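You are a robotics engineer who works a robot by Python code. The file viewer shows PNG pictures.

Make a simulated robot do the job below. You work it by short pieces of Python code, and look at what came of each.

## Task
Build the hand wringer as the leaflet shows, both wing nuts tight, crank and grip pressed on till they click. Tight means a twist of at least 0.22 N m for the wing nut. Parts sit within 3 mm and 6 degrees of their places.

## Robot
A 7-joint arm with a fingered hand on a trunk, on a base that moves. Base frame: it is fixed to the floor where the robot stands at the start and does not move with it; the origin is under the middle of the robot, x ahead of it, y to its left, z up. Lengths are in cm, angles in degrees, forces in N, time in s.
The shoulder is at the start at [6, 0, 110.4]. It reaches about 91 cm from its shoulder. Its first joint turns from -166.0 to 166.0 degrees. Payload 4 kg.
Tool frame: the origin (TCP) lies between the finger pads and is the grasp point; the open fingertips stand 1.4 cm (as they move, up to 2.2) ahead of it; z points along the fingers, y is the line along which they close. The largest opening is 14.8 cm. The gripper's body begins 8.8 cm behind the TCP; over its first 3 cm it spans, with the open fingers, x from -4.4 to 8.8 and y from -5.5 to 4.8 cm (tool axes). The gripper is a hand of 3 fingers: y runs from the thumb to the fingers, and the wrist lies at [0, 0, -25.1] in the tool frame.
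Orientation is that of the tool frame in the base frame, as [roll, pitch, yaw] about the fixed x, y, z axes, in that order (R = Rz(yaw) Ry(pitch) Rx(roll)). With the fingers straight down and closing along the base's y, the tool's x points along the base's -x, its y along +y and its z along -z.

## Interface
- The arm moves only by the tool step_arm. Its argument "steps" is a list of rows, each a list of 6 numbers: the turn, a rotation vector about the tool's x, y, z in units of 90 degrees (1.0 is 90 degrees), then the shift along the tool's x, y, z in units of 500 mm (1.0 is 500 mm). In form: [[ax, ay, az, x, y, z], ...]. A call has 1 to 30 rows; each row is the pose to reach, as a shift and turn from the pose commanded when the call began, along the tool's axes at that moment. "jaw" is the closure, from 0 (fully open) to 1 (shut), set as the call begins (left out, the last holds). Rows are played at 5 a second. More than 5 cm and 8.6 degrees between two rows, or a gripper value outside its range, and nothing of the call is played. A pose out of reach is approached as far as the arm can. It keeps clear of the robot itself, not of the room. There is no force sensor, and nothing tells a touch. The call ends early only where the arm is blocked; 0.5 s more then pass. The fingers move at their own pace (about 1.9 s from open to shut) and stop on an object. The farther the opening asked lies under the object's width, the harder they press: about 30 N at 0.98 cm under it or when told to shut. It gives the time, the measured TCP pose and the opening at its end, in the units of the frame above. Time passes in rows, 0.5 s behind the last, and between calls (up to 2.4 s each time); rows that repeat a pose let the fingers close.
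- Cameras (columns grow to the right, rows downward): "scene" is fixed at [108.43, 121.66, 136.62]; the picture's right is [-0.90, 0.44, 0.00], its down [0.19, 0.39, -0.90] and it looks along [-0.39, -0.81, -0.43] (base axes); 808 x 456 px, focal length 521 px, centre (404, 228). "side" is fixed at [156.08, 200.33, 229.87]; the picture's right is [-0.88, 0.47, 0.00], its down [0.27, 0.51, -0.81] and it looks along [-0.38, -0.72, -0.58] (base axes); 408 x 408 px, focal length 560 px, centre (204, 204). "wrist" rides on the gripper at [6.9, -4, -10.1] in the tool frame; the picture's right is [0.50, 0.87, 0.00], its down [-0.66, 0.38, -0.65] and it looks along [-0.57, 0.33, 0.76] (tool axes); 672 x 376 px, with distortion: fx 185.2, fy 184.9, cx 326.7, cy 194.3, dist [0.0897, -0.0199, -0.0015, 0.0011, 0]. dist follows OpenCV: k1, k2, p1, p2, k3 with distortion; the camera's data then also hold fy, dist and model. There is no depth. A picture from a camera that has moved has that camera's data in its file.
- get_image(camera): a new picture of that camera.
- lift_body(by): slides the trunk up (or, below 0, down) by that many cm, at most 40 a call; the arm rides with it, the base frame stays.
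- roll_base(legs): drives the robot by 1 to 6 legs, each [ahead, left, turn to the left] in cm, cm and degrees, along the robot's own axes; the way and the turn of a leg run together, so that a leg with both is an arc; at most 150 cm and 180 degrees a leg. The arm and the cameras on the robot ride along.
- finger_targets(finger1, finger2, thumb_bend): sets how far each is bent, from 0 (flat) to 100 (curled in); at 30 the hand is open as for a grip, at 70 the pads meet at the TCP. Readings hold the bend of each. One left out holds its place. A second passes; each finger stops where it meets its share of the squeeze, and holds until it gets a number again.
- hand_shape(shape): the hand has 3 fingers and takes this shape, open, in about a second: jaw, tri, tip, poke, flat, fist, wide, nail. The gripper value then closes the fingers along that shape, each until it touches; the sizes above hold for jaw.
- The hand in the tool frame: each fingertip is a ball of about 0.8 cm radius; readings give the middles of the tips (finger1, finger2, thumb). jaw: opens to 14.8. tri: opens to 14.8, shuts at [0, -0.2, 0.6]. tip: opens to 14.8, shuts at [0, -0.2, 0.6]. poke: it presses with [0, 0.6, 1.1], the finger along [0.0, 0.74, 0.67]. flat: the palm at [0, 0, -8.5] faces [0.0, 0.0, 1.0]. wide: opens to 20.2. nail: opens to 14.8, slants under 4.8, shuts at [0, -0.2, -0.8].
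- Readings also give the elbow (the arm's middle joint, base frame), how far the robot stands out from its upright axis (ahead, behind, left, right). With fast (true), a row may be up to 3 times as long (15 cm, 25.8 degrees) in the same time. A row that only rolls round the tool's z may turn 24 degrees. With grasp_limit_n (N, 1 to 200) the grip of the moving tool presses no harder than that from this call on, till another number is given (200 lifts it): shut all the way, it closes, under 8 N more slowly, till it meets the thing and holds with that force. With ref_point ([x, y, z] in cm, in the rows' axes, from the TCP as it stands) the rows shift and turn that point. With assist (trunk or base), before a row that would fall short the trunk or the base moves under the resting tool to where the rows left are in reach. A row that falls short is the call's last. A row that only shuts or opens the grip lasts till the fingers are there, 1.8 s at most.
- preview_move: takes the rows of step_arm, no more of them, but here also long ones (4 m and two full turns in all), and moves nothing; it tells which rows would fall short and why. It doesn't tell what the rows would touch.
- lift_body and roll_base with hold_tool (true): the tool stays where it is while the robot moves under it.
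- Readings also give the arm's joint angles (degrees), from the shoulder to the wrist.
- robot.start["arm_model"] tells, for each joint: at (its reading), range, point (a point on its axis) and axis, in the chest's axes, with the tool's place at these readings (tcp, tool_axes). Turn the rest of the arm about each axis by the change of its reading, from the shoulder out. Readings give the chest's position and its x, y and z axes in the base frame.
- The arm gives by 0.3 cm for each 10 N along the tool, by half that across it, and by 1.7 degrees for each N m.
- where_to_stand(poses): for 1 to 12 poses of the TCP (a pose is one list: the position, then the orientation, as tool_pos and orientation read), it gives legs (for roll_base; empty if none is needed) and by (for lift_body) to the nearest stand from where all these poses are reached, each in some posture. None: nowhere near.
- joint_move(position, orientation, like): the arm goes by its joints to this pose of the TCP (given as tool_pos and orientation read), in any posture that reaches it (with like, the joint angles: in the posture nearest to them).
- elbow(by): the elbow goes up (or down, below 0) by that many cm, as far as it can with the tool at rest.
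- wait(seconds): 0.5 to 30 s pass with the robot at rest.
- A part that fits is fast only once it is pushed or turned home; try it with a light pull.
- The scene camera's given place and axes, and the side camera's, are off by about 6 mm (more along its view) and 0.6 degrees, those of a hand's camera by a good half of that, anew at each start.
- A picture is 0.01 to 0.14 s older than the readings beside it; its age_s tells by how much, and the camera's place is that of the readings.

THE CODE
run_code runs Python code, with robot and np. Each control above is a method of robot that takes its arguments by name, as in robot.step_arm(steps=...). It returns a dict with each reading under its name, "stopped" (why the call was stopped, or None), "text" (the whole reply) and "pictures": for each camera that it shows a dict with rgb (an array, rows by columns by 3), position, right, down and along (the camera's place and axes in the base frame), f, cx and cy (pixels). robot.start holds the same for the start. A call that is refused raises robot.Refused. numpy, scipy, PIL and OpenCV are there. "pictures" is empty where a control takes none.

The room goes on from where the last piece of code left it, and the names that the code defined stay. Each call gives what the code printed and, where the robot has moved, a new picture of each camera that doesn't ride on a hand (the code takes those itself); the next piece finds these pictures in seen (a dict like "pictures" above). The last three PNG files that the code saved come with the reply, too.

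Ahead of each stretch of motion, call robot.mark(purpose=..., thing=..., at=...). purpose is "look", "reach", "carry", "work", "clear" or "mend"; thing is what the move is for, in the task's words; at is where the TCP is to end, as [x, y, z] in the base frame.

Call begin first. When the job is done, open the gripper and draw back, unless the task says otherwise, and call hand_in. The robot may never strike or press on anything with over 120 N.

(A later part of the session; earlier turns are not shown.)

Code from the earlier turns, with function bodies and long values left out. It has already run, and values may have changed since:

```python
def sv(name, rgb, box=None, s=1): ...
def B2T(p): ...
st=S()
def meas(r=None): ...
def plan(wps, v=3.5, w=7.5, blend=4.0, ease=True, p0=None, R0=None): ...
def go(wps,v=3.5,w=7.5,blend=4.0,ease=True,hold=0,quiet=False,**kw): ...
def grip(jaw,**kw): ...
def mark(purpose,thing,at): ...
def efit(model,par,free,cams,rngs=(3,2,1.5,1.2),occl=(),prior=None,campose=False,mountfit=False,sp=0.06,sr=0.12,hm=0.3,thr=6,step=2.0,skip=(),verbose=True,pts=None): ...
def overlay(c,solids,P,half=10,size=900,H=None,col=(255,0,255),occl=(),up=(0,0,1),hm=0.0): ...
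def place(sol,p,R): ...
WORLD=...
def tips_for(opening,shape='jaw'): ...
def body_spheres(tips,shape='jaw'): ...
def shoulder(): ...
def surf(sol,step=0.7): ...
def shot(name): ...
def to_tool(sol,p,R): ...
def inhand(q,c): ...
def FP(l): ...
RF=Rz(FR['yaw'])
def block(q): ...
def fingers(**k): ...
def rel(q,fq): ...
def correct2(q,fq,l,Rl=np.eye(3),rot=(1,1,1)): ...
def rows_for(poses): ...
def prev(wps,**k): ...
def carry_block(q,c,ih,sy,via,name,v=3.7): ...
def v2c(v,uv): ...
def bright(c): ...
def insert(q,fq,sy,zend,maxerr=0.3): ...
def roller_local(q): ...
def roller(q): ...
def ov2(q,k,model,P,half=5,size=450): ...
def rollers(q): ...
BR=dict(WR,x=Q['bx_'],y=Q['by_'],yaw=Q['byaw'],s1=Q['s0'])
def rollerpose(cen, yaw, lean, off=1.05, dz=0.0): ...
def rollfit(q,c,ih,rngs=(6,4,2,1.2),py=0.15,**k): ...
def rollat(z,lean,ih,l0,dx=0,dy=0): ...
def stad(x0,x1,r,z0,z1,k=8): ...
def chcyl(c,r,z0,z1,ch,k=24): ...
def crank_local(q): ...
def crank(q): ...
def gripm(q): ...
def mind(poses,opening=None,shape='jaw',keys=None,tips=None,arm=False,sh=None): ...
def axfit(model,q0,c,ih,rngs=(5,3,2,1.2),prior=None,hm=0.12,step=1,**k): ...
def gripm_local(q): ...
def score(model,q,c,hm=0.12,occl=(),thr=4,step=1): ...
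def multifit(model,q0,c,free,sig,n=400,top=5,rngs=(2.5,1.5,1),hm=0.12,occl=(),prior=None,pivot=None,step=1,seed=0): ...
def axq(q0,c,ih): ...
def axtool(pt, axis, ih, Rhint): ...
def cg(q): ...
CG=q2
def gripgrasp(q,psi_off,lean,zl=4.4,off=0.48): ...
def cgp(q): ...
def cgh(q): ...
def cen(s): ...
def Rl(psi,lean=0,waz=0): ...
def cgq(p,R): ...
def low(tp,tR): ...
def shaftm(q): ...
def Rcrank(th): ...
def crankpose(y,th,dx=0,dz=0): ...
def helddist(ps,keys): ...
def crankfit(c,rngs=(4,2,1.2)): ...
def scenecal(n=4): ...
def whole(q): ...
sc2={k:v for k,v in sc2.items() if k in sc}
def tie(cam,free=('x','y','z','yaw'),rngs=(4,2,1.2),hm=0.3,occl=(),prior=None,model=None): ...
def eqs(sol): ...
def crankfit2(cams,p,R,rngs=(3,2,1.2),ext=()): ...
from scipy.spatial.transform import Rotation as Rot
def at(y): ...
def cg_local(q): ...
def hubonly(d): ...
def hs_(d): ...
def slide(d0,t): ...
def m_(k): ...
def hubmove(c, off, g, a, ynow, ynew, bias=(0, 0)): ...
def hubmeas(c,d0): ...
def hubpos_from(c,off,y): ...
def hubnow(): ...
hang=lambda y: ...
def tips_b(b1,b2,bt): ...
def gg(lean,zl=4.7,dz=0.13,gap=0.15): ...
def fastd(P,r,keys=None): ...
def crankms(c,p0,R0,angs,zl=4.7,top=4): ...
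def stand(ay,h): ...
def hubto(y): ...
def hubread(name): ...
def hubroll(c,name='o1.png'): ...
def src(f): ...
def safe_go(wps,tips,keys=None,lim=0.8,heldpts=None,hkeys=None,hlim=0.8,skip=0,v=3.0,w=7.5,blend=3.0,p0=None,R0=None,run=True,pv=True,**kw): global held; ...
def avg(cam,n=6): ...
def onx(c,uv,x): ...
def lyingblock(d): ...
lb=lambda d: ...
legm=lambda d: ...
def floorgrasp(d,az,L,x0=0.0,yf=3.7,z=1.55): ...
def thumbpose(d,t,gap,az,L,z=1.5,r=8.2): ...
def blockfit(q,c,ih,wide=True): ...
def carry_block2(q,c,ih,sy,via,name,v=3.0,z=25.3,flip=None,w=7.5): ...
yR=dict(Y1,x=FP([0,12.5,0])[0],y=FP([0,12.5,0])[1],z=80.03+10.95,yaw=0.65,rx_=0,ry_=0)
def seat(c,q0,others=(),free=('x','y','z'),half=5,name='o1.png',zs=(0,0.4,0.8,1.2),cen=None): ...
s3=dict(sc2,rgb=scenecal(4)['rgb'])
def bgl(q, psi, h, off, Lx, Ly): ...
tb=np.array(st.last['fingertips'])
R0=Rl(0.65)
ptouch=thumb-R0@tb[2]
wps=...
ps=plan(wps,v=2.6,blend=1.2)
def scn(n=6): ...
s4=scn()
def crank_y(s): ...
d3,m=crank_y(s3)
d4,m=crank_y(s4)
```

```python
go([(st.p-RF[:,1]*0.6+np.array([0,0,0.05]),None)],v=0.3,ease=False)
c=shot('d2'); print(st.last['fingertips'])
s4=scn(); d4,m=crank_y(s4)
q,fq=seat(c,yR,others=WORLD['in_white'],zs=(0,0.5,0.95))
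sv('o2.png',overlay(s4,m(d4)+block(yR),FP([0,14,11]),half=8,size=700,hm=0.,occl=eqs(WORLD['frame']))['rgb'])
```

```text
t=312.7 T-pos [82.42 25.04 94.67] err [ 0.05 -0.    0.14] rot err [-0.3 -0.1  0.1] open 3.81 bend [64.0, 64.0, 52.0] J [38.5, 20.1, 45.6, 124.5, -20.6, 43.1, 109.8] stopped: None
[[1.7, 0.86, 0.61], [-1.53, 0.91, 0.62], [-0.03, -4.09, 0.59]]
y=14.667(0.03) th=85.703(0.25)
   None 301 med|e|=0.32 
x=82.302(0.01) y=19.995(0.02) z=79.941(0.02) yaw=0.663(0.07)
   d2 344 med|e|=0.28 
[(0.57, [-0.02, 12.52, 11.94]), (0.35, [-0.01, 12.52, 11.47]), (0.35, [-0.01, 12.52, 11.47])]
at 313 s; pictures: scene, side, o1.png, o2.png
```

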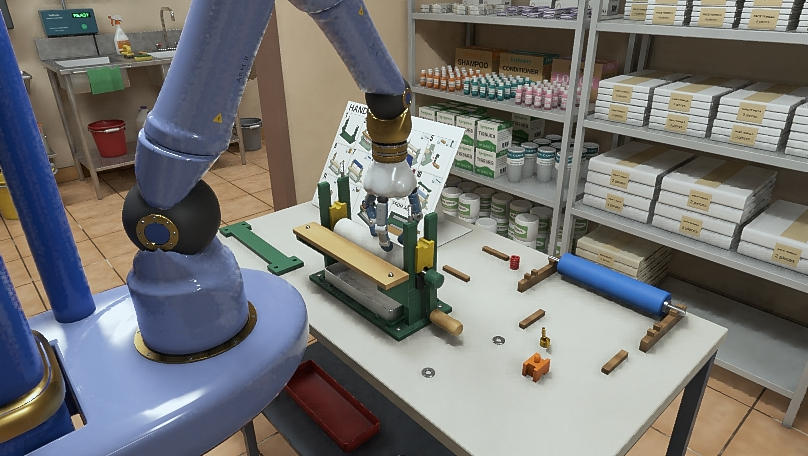

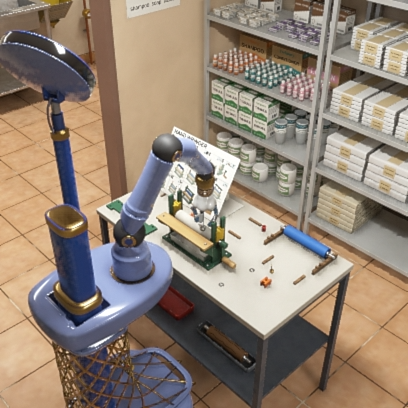

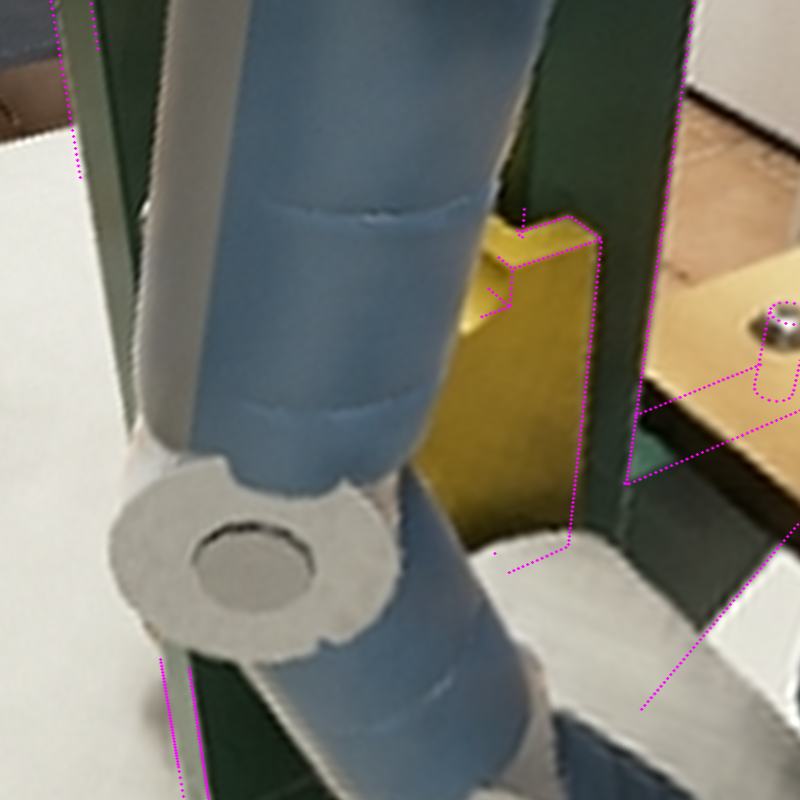

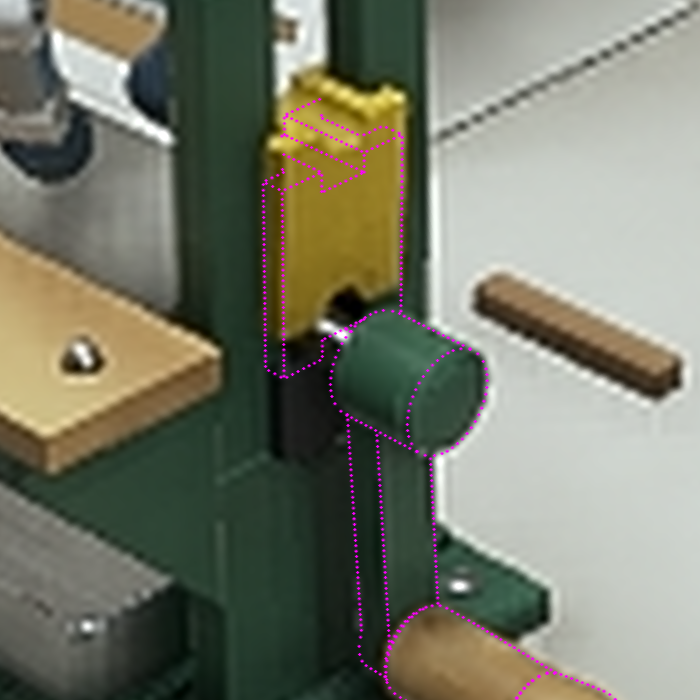

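```python
WORLD['in_crank']=place(cg_local(CG),FP(np.array([0,14.66,10.93])),Rcrank(86))
Rp=Rl(60,42,90); tbc=tips_for(0.4)
Q_,r_,nm_=body_spheres(tbc); Pw=Q_@Rp.T; 
for i in range(3): print(nm_[15+16*i],(tbc[i]@Rp.T).round(2))
# put the leading fingertip on the hub's axis
tipw=tbc@Rp.T; i=tipw[:,1].argmin(); pc_=FP([0,14.66+2.67+0.82,10.93])-tipw[i]
print(i,pc_,[mind([(pc_,Rp)],tips=tbc,keys=[k],arm=True) for k in('in_crank','frame','in_yR')])
wps=[(st.p+np.array([-1.5,0,3.0]),None),(np.array([73.5,27,100.]),Rl(10)),(np.array([75,40,98.]),Rl(35,20,90)),(pc_+np.array([0,3,1.5]),Rp),(pc_+np.array([0,0.7,0]),Rp)]
ps=plan(wps,v=2.8,blend=2); print([mind([q_],tips=tb,keys=['frame','in_yR'])[0] for q_ in ps])
```

```text
f1distal [-0.87 -0.77 -0.11]
f2distal [-0.    0.34 -1.12]
thumbdistal [ 0.87 -0.77 -0.11]
2 [81.348 38.939 91.071] [(-0.03, 'in_crank', 'thumbdistal'), (4.22, 'frame', 'f1distal'), (3.64, 'in_yR', 'f1distal')]
[3.17, 3.04, 2.53, 2.12, 1.66, 1.35, 2.91, 1.02, 1.05, 2.73, 3.0, 3.69, 4.44, 5.02, 3.86, 3.07]
at 313 s; pictures: none, as the robot has not moved
```

```python
pc_=pc_+RF[:,0]*0.87
for _ in range(3): pc_=pc_-RF[:,1]*(mind([(pc_,Rp)],tips=tbc,keys=['in_crank'])[0]+0.05)
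wps=[(st.p+np.array([-1.5,0,3.0]),None),(np.array([72.8,27,100.]),Rl(10)),(np.array([74.5,40.5,98.5]),Rl(35,20,90)),(pc_+np.array([0,3,1.5]),Rp),(pc_+np.array([0,0.6,0]),Rp)]
ps=plan(wps,v=2.8,blend=2); print(mind(ps[:9],tips=tb,keys=['frame','in_yR']))
mark('mend','crank hub, push the roller left so the yellow block seats',pc_)
if safe_go(wps,tbc,lim=0.45,v=2.8,blend=2,skip=1,jaw=0.98):
    e=meas()[0]-st.p; print(st.last['fingertips'])
    go([(pc_-e-RF[:,1]*0.55,Rp)],v=0.35,ease=False)
    c=shot('d3'); print(st.last['fingertips'])
    s4=scn(); d4,m=crank_y(s4)
    sv('o2.png',overlay(s4,m(d4)+block(yR),FP([0,14,11]),half=8,size=700,hm=0.,occl=eqs(WORLD['frame']))['rgb'])
    sv('w.png',c['rgb'][::-1,::-1],s=2)
```

```text
(1.54, 'frame', 'thumbmid')
16 rows; hand (0.54, 'in_crank', 'thumbdistal') held None
every row is in reach
t=316.4 T-pos [82.21 39.39 91.05] err [-0.01 -0.06 -0.02] rot err [-0.2 -0.2  0.3] open 0.41 bend [69.0, 69.0, 69.0] J [82.5, 62.4, 62.6, 102.2, -17.4, 64.8, 12.8] stopped: None
[[0.93, 0.42, 0.63], [-0.8, 0.57, 0.63], [0.04, -1.0, 0.65]]
t=317.7 T-pos [82.29 38.68 91.18] err [0.06 0.32 0.09] rot err [-0.1 -0.1  0.2] open 0.42 bend [69.0, 69.0, 69.0] J [82.4, 61.7, 62.7, 103.7, -17.1, 63.6, 13.4] stopped: None
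[[0.77, 0.6, 0.58], [-0.8, 0.57, 0.63], [0.02, -0.8, 0.47]]
y=14.392(0.04) th=86.551(0.28)
   None 289 med|e|=0.39
at 318 s; pictures: scene, side, o2.png, w.png
```

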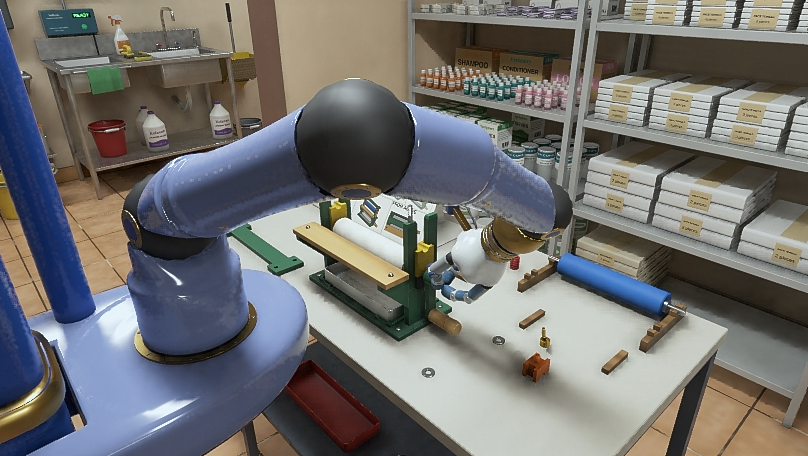

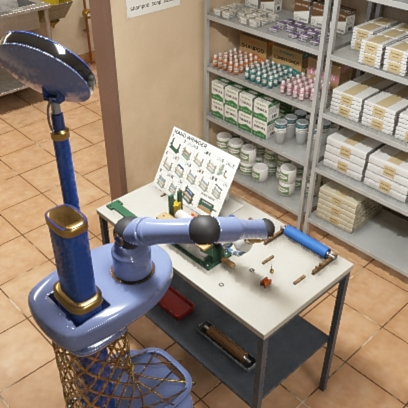

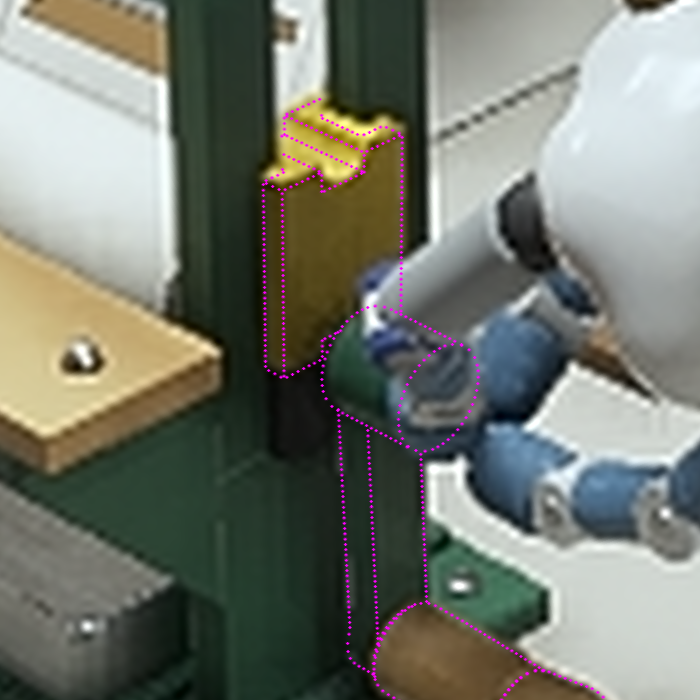

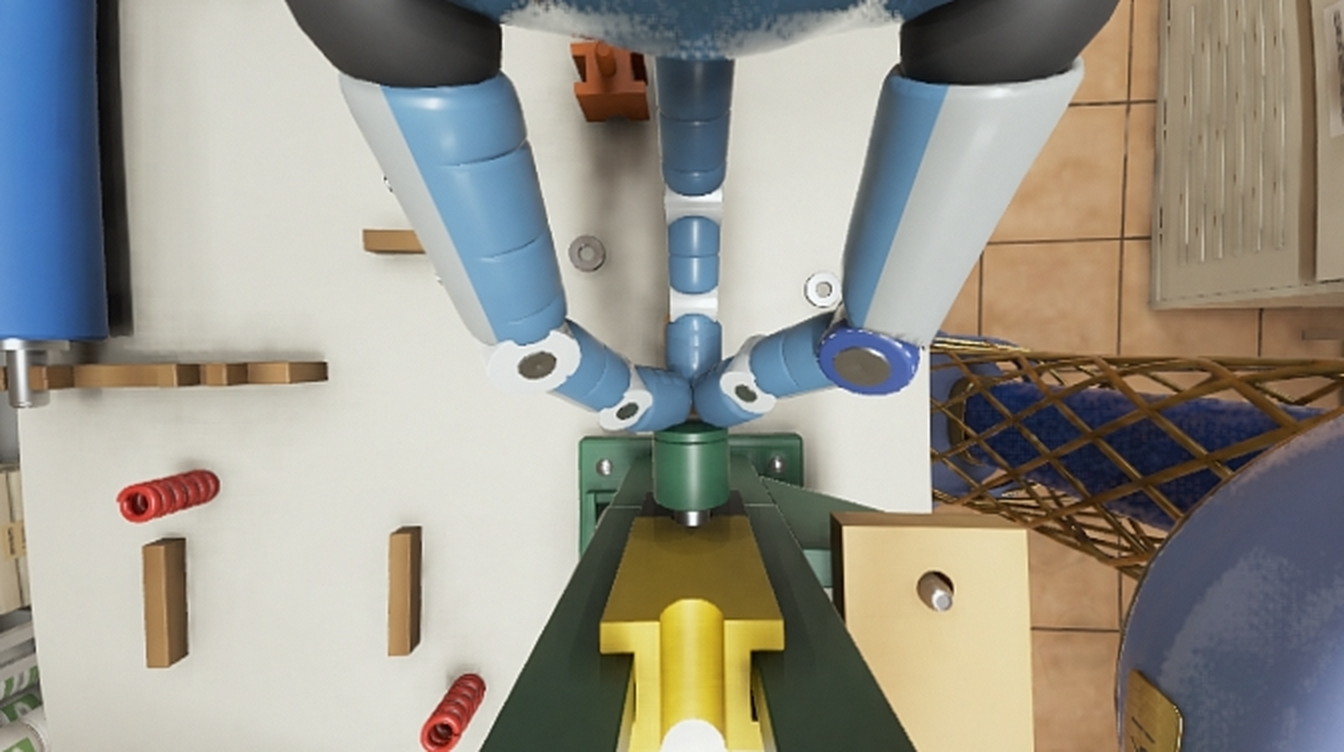

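```python
WORLD['in_yR']=block(yR); WORLD['in_crank']=place(cg_local(CG),FP(np.array([0,14.4,10.93])),Rcrank(86.5))
print(BR)
cen=[BR['x'],BR['y'],BR['z']]
for L in (24,27,30):
  for op,off,dz in ((8.2,1.25,0.2),(8.2,1.25,0.35),(8.6,1.45,0.2)):
    pg,Rg=rollerpose(cen,BR['yaw'],L,off=off,dz=dz); w=pg-25.1*Rg[:,2]
    print(L,op,dz,np.linalg.norm(w-shoulder()).round(1),[mind([(pg-s*Rg[:,2],Rg) for s in (0,0.3,0.6,1,2)],opening=op,keys=[k])[::2] for k in('table','blue','cradle')])
pg,Rg=rollerpose(cen,BR['yaw'],27,off=1.25,dz=0.2)
prev([(st.p+np.array([-1,4,3]),None),(pg-6*Rg[:,2],Rg),(pg,Rg)])
```

```text
{'x': np.float64(48.63739675966147), 'y': np.float64(50.79308581794051), 'z': np.float64(82.84320230872734), 'yaw': np.float64(0.7316168880893917), 'r': 2.4, 'b': np.float64(10.672351320138194), 'cb': 11.15, 'cr': np.float64(1.1688865438993303), 'sr': 0.6, 's0': np.float64(14.061529396623692), 's1': np.float64(14.061529396623692)}
24 8.2 0.2 65.5 [(0.17, 'thumbdistal'), (0.41, 'thumbdistal'), (6.25, 'f2mid')]
24 8.2 0.35 65.5 [(0.31, 'thumbdistal'), (0.4, 'thumbdistal'), (6.31, 'f2mid')]
24 8.6 0.2 65.7 [(0.17, 'thumbdistal'), (0.41, 'thumbdistal'), (6.18, 'f2mid')]
27 8.2 0.2 64.4 [(0.01, 'thumbdistal'), (0.41, 'thumbdistal'), (6.32, 'f2mid')]
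27 8.2 0.35 64.4 [(0.14, 'thumbdistal'), (0.41, 'thumbdistal'), (6.37, 'f2mid')]
27 8.6 0.2 64.6 [(0.01, 'thumbdistal'), (0.41, 'thumbdistal'), (6.25, 'f2mid')]
30 8.2 0.2 63.4 [(-0.15, 'thumbdistal'), (0.41, 'thumbdistal'), (6.38, 'f2mid')]
30 8.2 0.35 63.3 [(-0.02, 'thumbdistal'), (0.4, 'thumbdistal'), (6.43, 'f2mid')]
30 8.6 0.2 63.5 [(-0.15, 'thumbdistal'), (0.41, 'thumbdistal'), (6.32, 'f2mid')]
every row is in reach
at 318 s; pictures: scene, side
```

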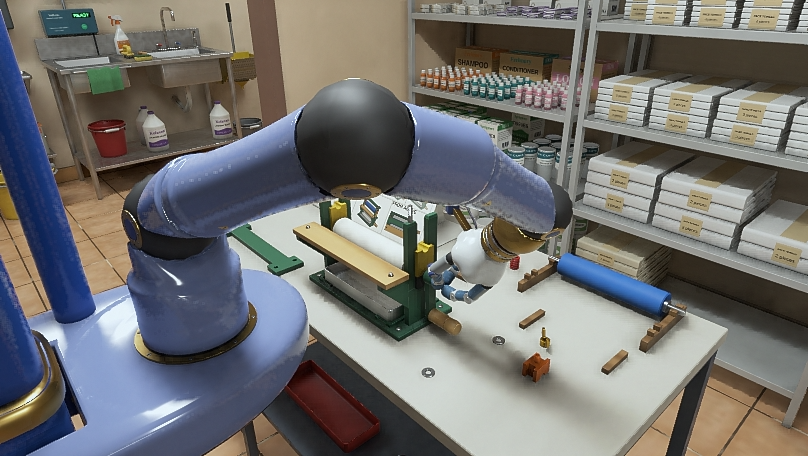

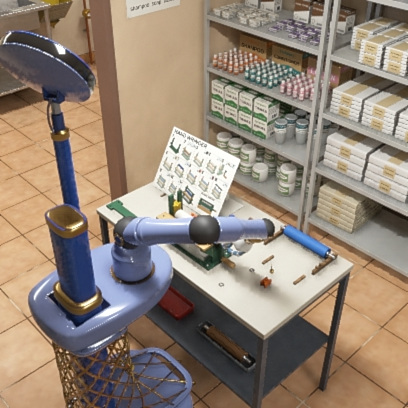

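```python
pg,Rg=rollerpose(cen,BR['yaw'],27,off=1.25,dz=0.35)
wps=[(st.p+np.array([-0.5,3.5,2.5]),None),(np.array([66,48,93.]),Rl(80,28,35)),(pg-4.5*Rg[:,2],Rg)]
mark('reach','blue roller',pg)
ps=plan(wps,v=3.2,blend=3); print(mind(ps[1:4],opening=4,keys=list(WORLD)))
if safe_go(wps,tips_for(8.2),lim=1.0,v=3.2,blend=3,skip=2,jaw=1-8.2/20.2,grasp_limit_n=22):
    c=shot('b1_'); sv('w.png',c['rgb'][::-1,::-1],s=2)
    BR=efit(roller,BR,['x','y','yaw'],[c],rngs=(4,2,1.2),step=1.5,thr=4,occl=eqs(WORLD['cradle'])[:0])
    sv('o1.png',overlay(c,roller(BR),np.array(cen),half=16,size=1000,hm=0.2)['rgb'])
    print(B2T(np.array(st.last['elbow'])))
```

```text
(3.13, 'in_crank', 'thumbdistal')
14 rows; hand (2.34, 'blue', 'thumbdistal') held None
every row is in reach
t=321.0 T-pos [49.79 50.5  87.85] err [ 0.07 -0.31  0.12] rot err [-0.5 -0.2  0.5] open 8.22 bend [48.0, 48.0, 48.0] J [43.2, 73.5, 51.3, 52.4, -48.8, 45.9, -5.4] stopped: None
x=48.660(0.01) y=50.624(0.04) yaw=0.416(0.07)
   b1_ 277 med|e|=0.13 
[ 92.464  46.452 117.78 ]
at 321 s; pictures: scene, side, w.png, o1.png
```

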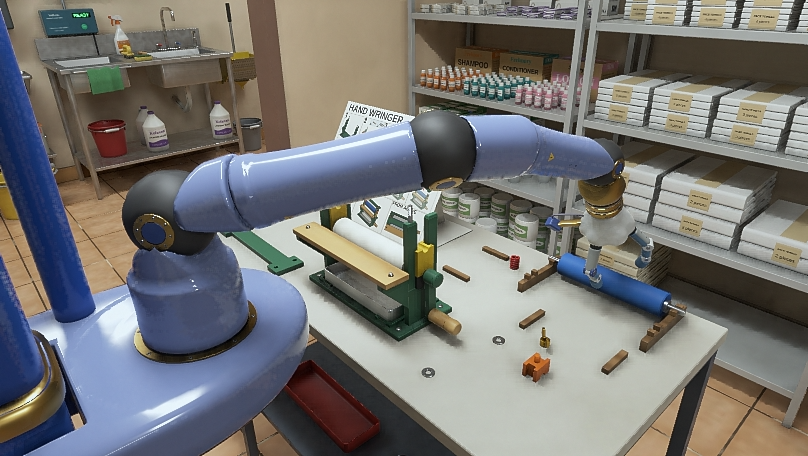

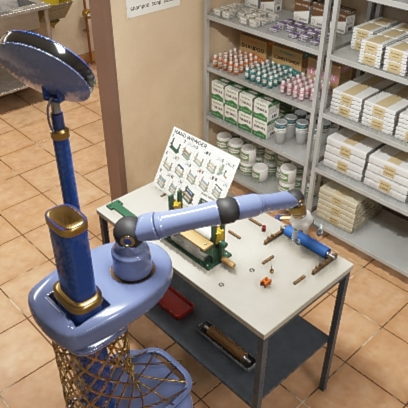

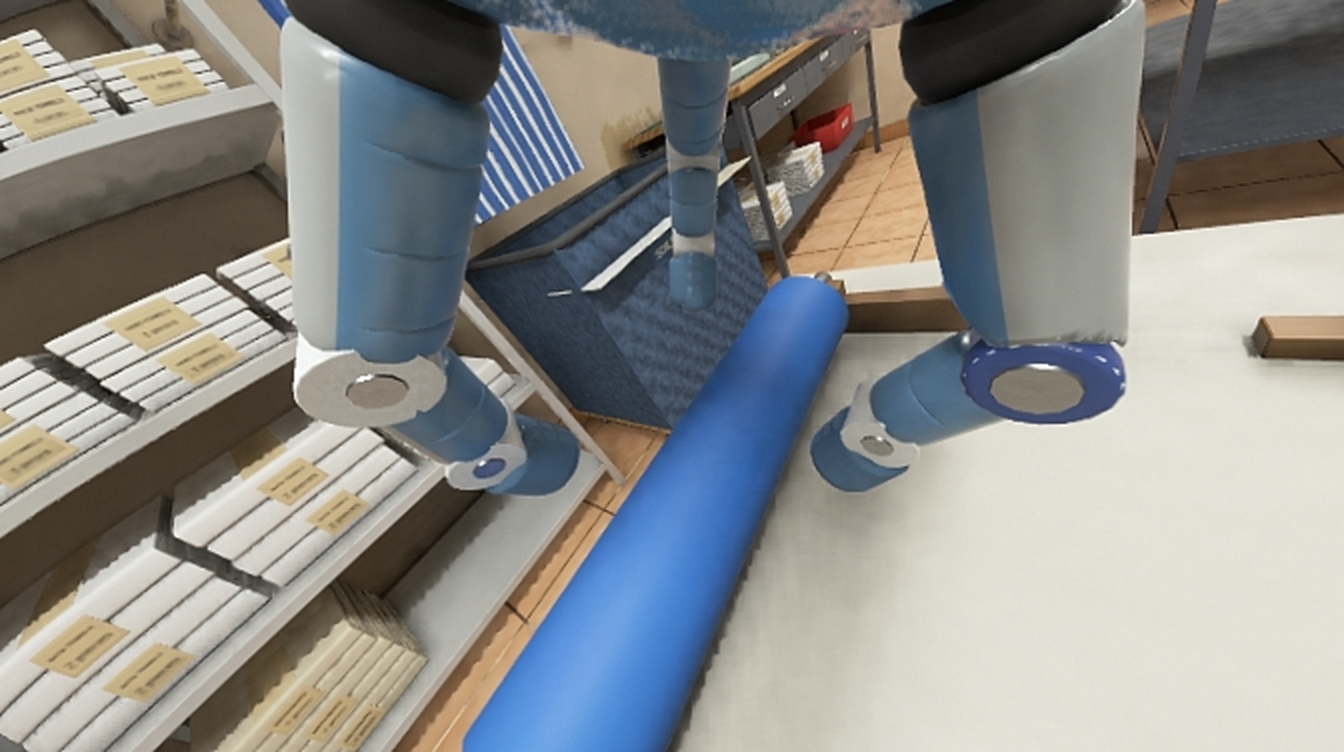

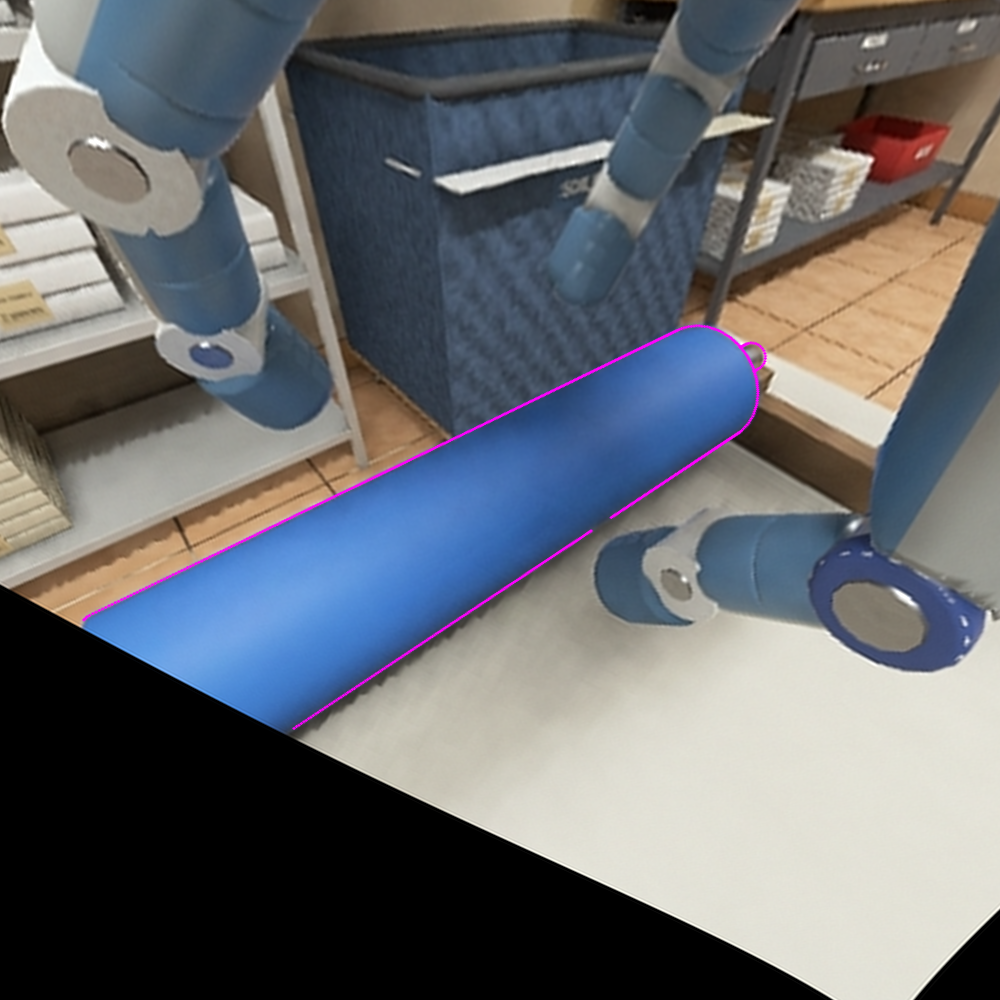

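```python
import inspect
c=shot('wrist')
sv('a.png',c['rgb'][::-1,::-1],s=2)
v=overlay(c,roller(BR),[BR['x'],BR['y'],BR['z']],half=17,size=900); sv('b.png',v['rgb'])
s=scn(); sv('c.png',s['rgb'],s=1.6)
```

```text
at 321 s; pictures: a.png, b.png, c.png
```

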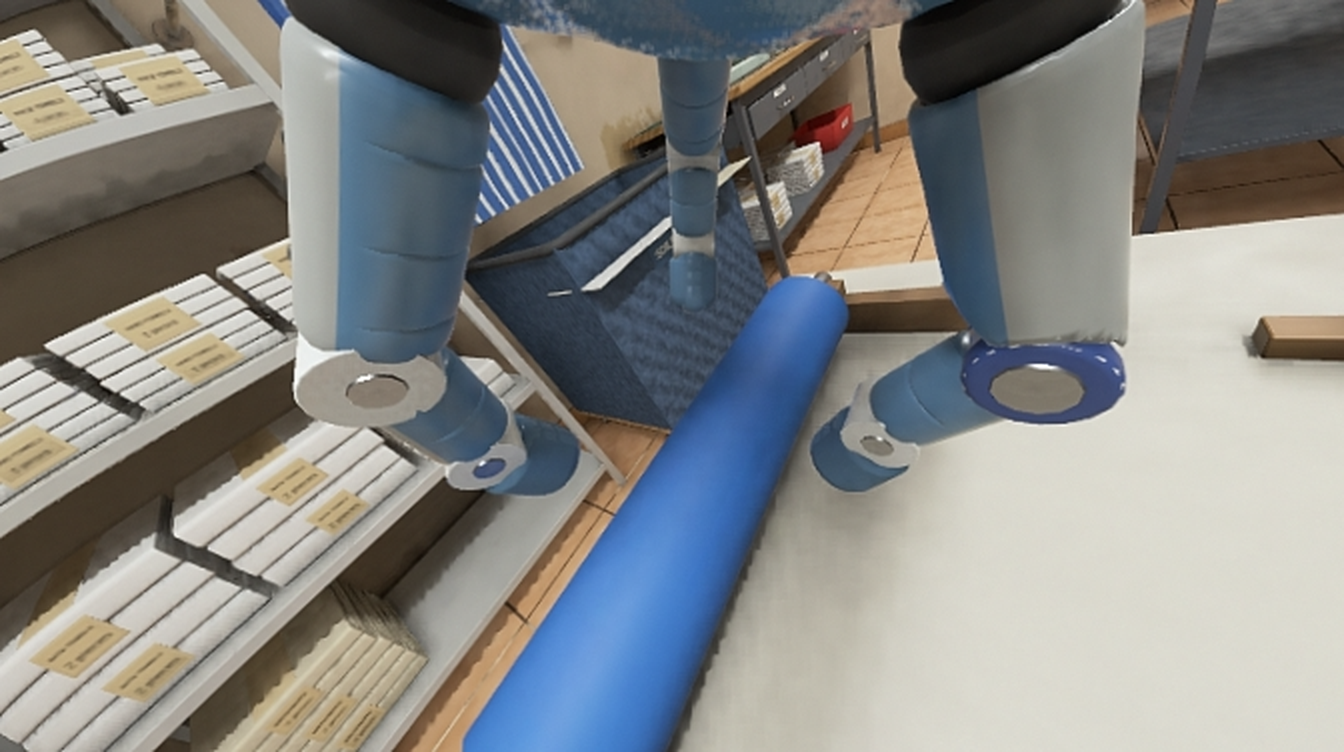

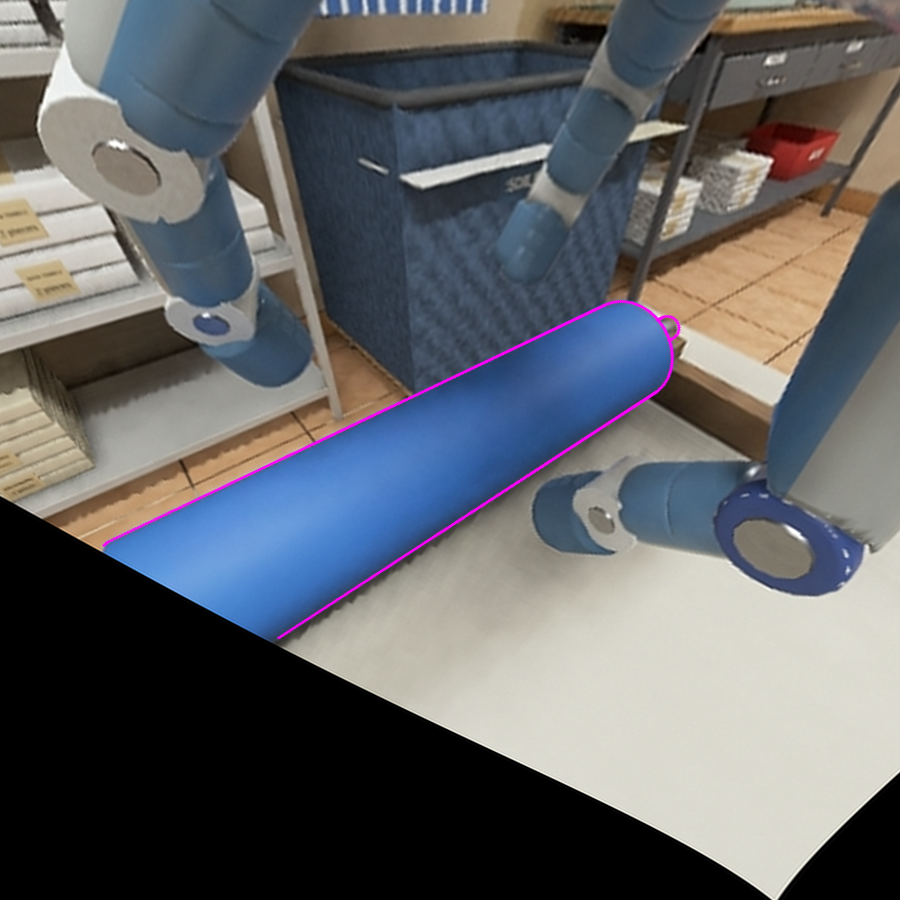

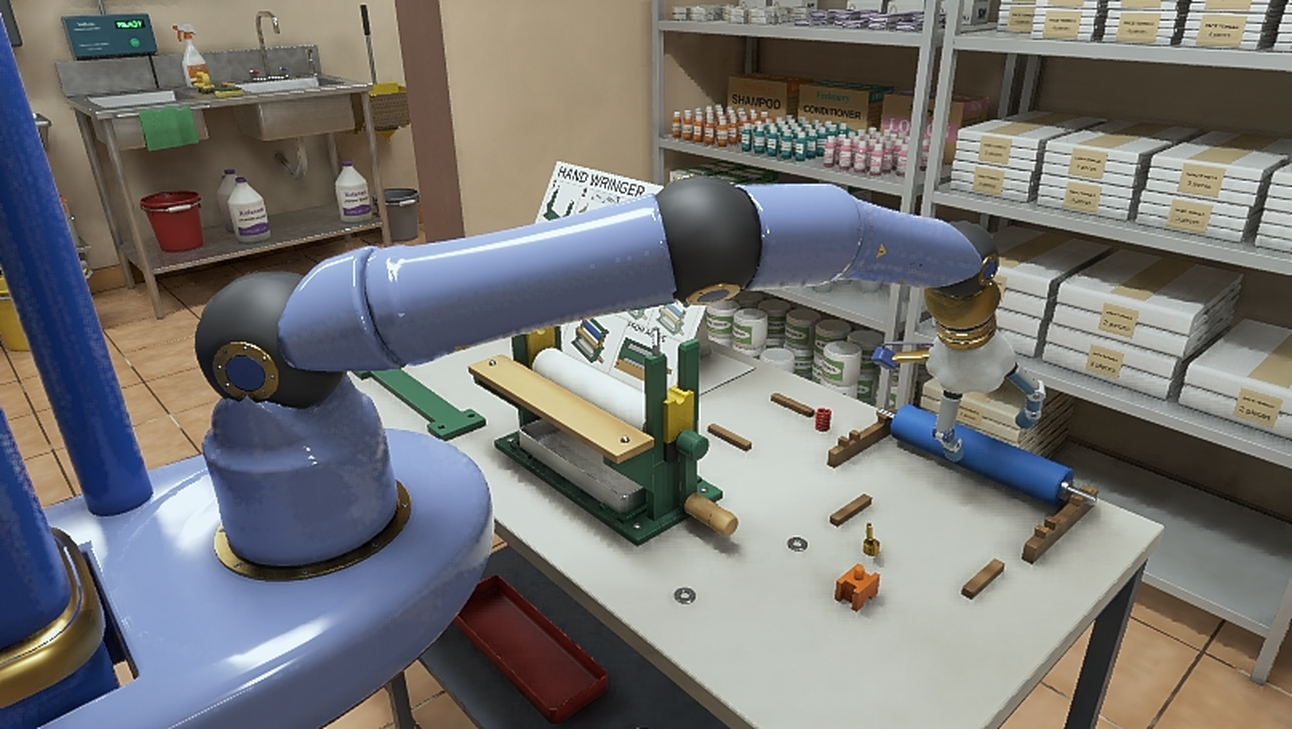

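```python
cen=[BR['x'],BR['y'],BR['z']]
pg,Rg=rollerpose(cen,BR['yaw'],27,off=1.25,dz=0.35)
err=meas()[0]-st.p; print('err',err,'pg',pg, 'st.p',st.p)
tips=tips_for(8.2,'wide')
pc=pg-np.array([0,err[1]*0.7,0])
ps=plan([(pc,Rg)],v=1.6)
for k in ['blue','table','cradle']: print(k,mind(ps,tips=tips,keys=[k]))
print(st.last['fingertips'], st.last['opening'])
```

```text
err [ 0.066 -0.311  0.118] pg [47.706 50.617 83.723] st.p [49.725 50.807 87.732]
blue (0.41, 'blue', 'f2distal')
table (0.14, 'table', 'thumbdistal')
cradle (6.31, 'cradle', 'f2mid')
[[4.33, 2.45, 0.62], [-4.27, 2.45, 0.66], [-0.04, -4.88, 0.62]] 8.22
at 321 s; pictures: none, as the robot has not moved
```

```python
mark('reach','blue roller',pg)
pc=pg+np.array([0,0.2,0])
go([(pc,Rg)],v=1.6)
c0=shot('wrist')
BR2=efit(roller,BR,['x','y','z','yaw'],[c0],rngs=(3,2,1.2),step=1.5,thr=4,prior=dict(z=0.08,y=0.15))
p,R=meas(); print('roller in tool',(R.T@(np.array([BR2['x'],BR2['y'],BR2['z']])-p)).round(2))
v=overlay(c0,roller(BR2),cen,half=14,size=900); sv('b.png',v['rgb'])
```

```text
t=322.4 T-pos [47.83 50.46 83.79] err [ 0.12 -0.36  0.07] rot err [-0.4 -0.3  0.2] open 8.22 bend [48.0, 48.0, 48.0] J [37.9, 81.0, 50.6, 40.5, -48.1, 46.8, -9.4] stopped: None
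x=48.739(0.02) y=50.485(0.07) z=82.876(0.02) yaw=0.379(0.07)
   wrist 345 med|e|=0.19 
roller in tool [-0.02 -1.23  0.41]
at 322 s; pictures: scene, side, b.png
```

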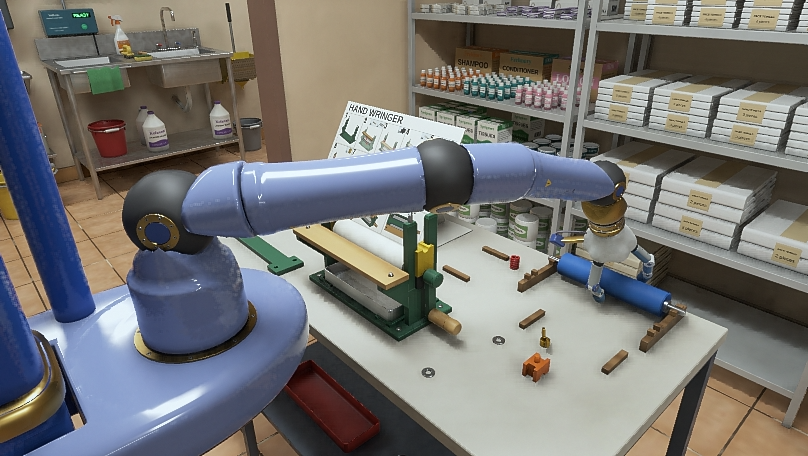

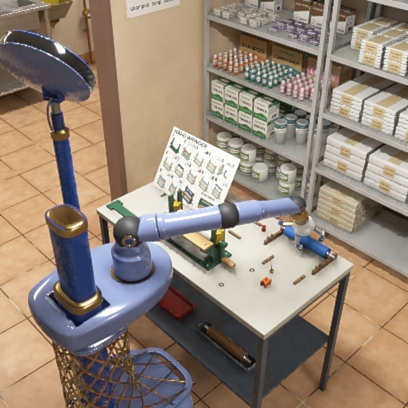

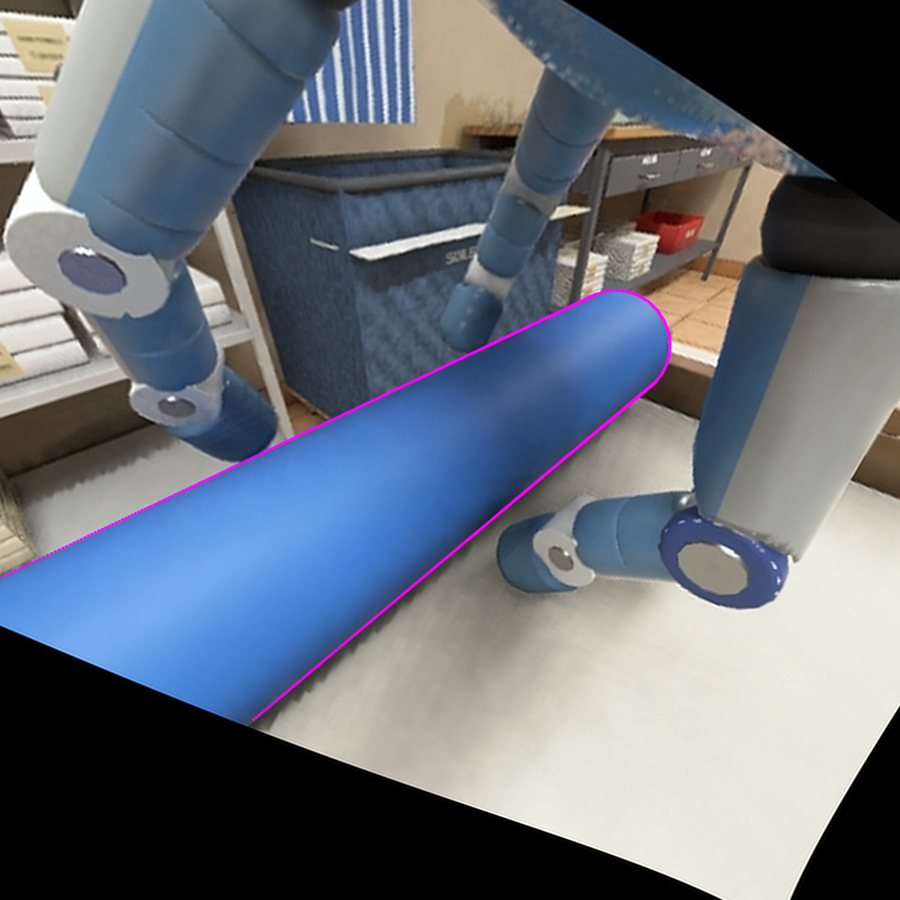

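```python
grip(0.89,grasp_limit_n=22)
print(st.last['fingertips'])
c0=shot('wrist')
BR3=efit(roller,BR2,['x','y','z','yaw'],[c0],rngs=(3,2,1.2),step=1.5,thr=4,prior=dict(z=0.08,y=0.15))
ih=inhand(BR3,c0); print(ih[0].round(2))
v=overlay(c0,roller(BR3),cen,half=14,size=900); sv('b.png',v['rgb'])
```

```text
t=323.5 T-pos [47.55 50.63 83.85] err [-0.15 -0.18  0.13] rot err [-0.3 -0.2  0.3] open 5.43 bend [59.0, 59.0, 51.0] J [37.7, 81.2, 50.7, 40.0, -48.1, 46.9, -9.6] stopped: None
[[2.48, 1.57, 0.75], [-2.34, 1.57, 0.6], [0.0, -4.36, 0.56]]
x=48.699(0.02) y=50.552(0.07) z=82.878(0.02) yaw=0.500(0.07)
   wrist 313 med|e|=0.14 
[ 0.01 -1.44  0.36]
at 324 s; pictures: scene, side, b.png
```

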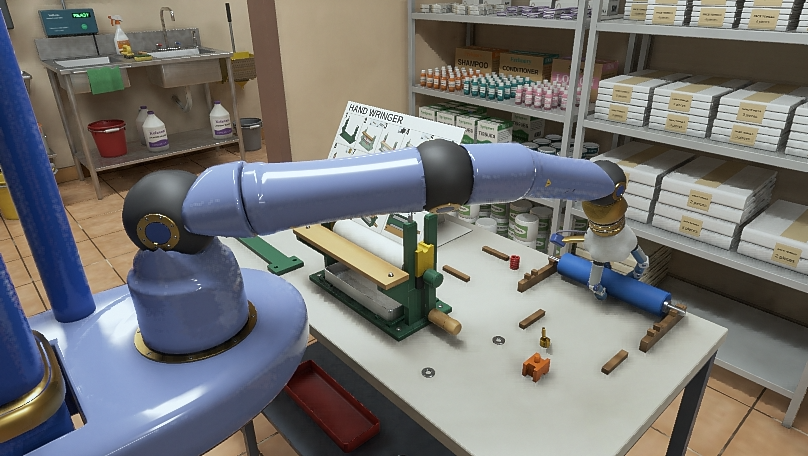

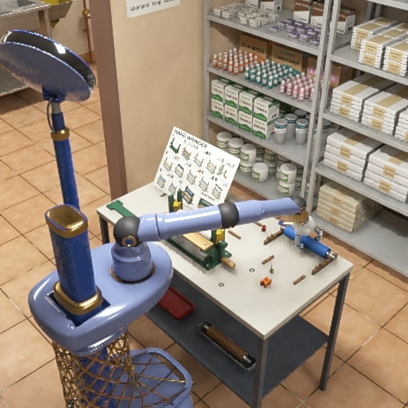

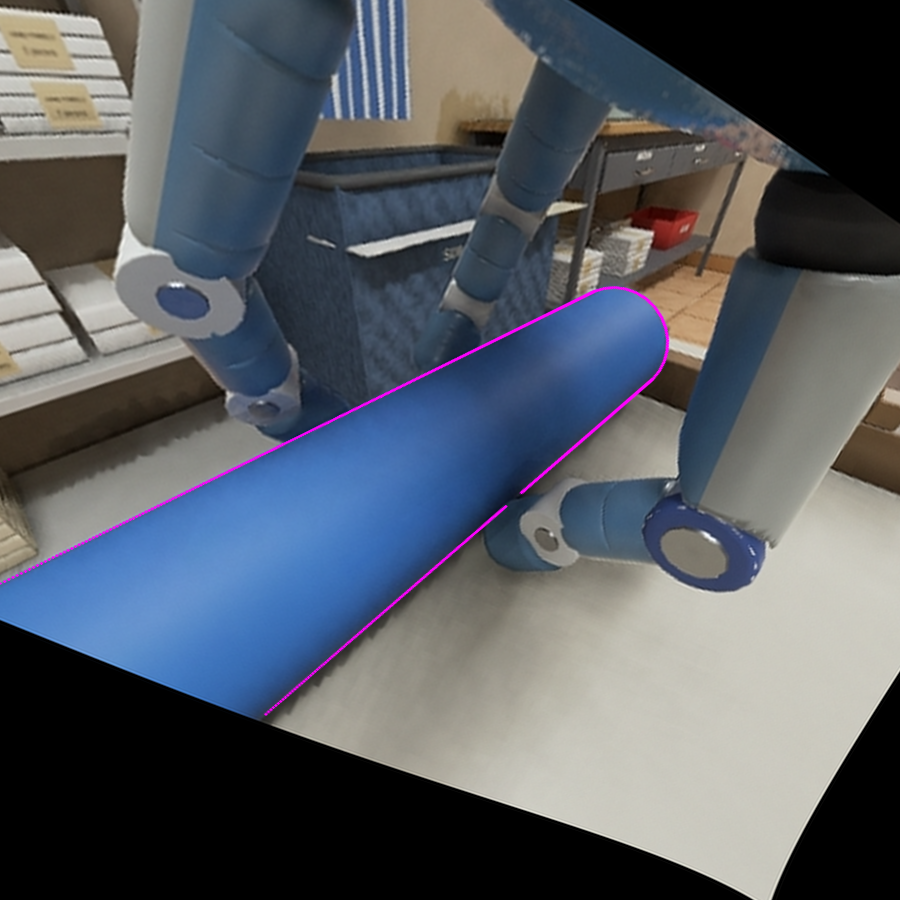

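```python
p=st.p+np.array([0,0,4.0])
mark('carry','blue roller',p)
go([(p,st.R)],v=1.6)
print(st.last['fingertips'])
c1=shot('wrist')
q=rollfit(BR3,c1,ih); ih1=inhand(q,c1); print(ih1[0].round(2), np.degrees(Rot.from_matrix(ih1[1]@ih[1].T).as_rotvec()).round(2))
v=overlay(c1,roller(q),[q['x'],q['y'],q['z']],half=14,size=900); sv('b.png',v['rgb'])
s=scn(); v=overlay(s,roller(q),[q['x'],q['y'],q['z']],half=17,size=900); sv('c.png',v['rgb'])
```

```text
t=324.9 T-pos [47.64 50.72 87.63] err [-0.07 -0.09 -0.09] rot err [-0.4 -0.1  0.4] open 5.11 bend [68.0, 68.0, 51.0] J [39.0, 78.0, 53.9, 41.3, -49.9, 50.4, -8.4] stopped: None
[[0.98, 1.4, 0.17], [-0.98, 1.31, 0.1], [0.0, -4.27, 0.6]]
x=48.895(0.02) y=50.710(0.08) z=86.830(0.02) yaw=0.555(0.18) rx_=-0.620(0.16)
   wrist 323 med|e|=0.10 
[-0.08 -1.5   0.17] [0.07 0.51 0.22]
at 325 s; pictures: scene, side, b.png, c.png
```

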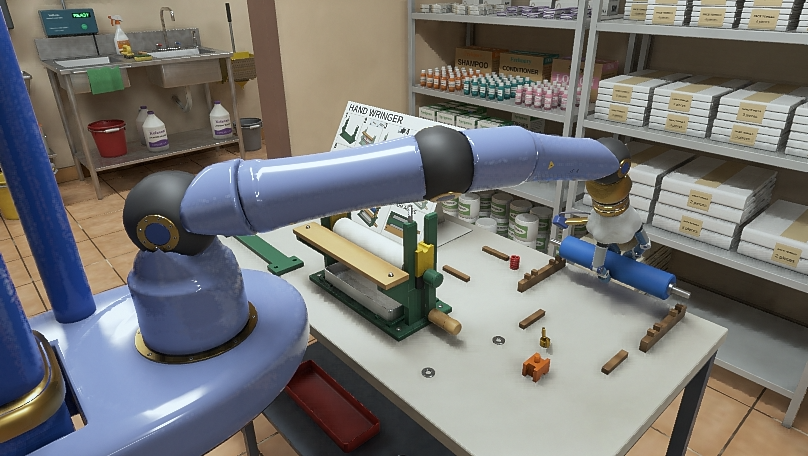

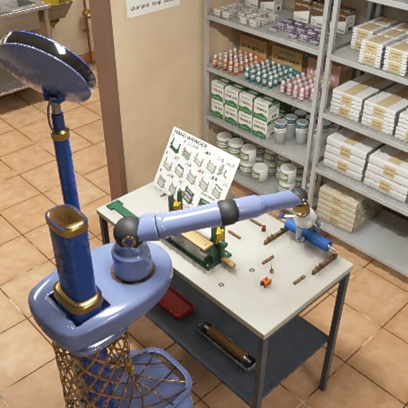

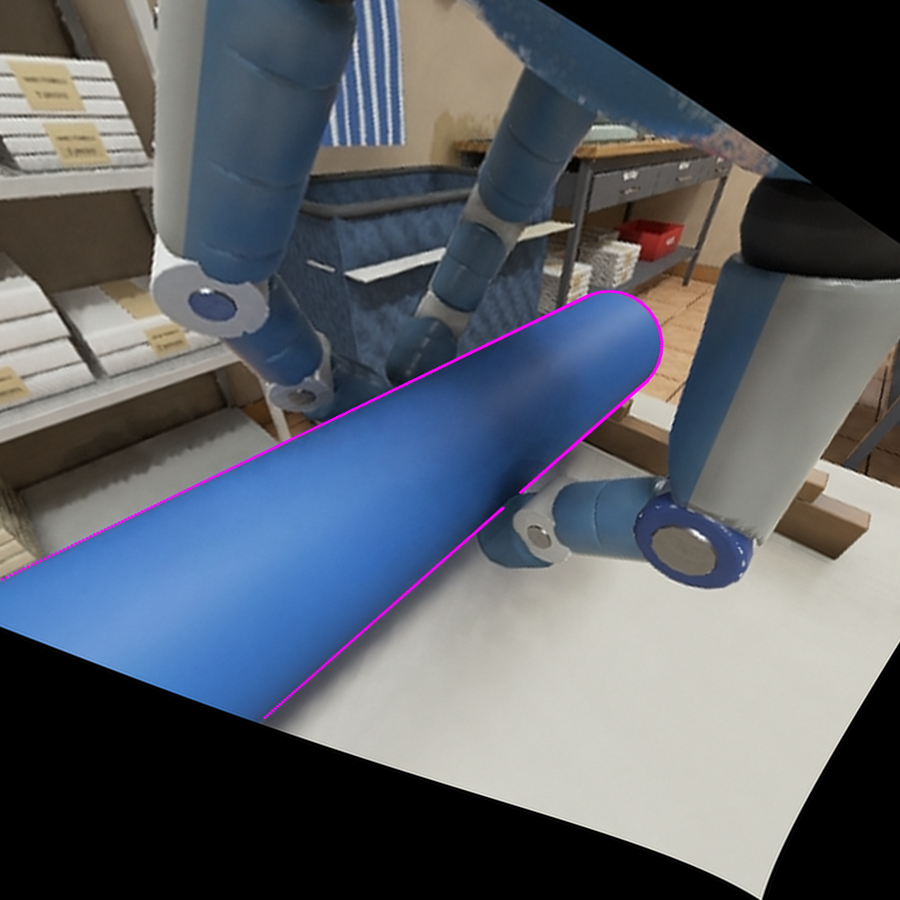

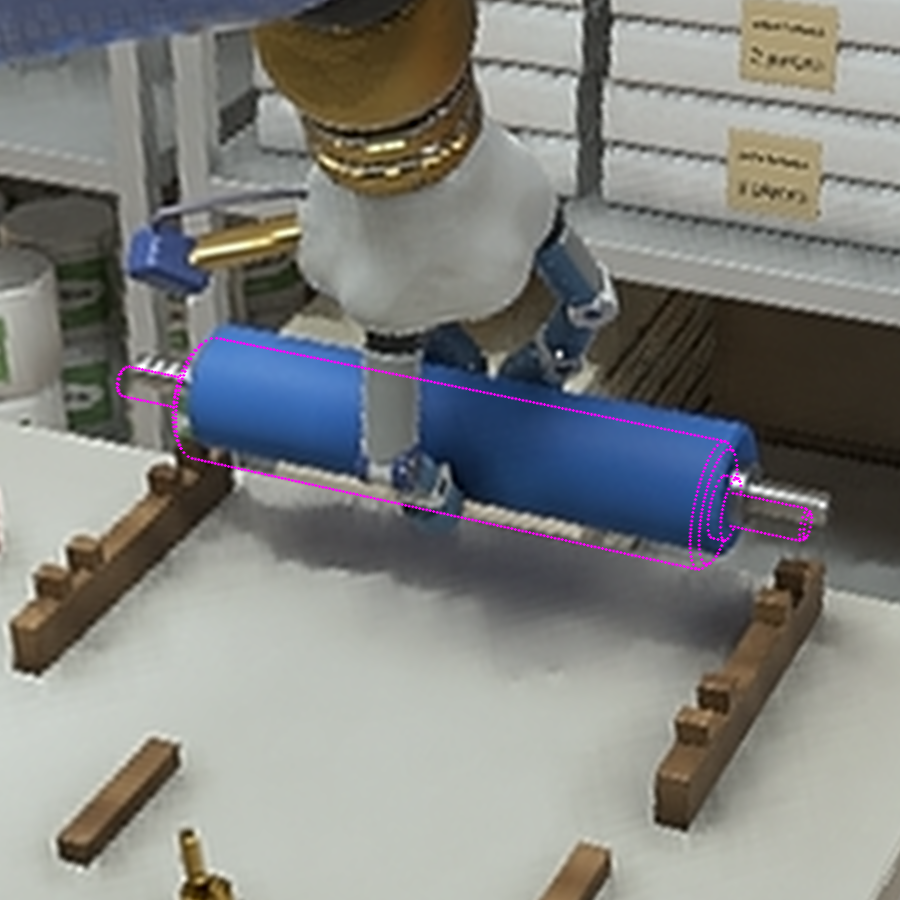

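```python
ih=ih1; qb=q
WORLD.pop('blue',None)
tipsB=np.array(st.last['fingertips'])
hp=to_tool(surf(roller(qb)),c1['tool']) if False else None
```

```text
at 325 s; pictures: none, as the robot has not moved
```

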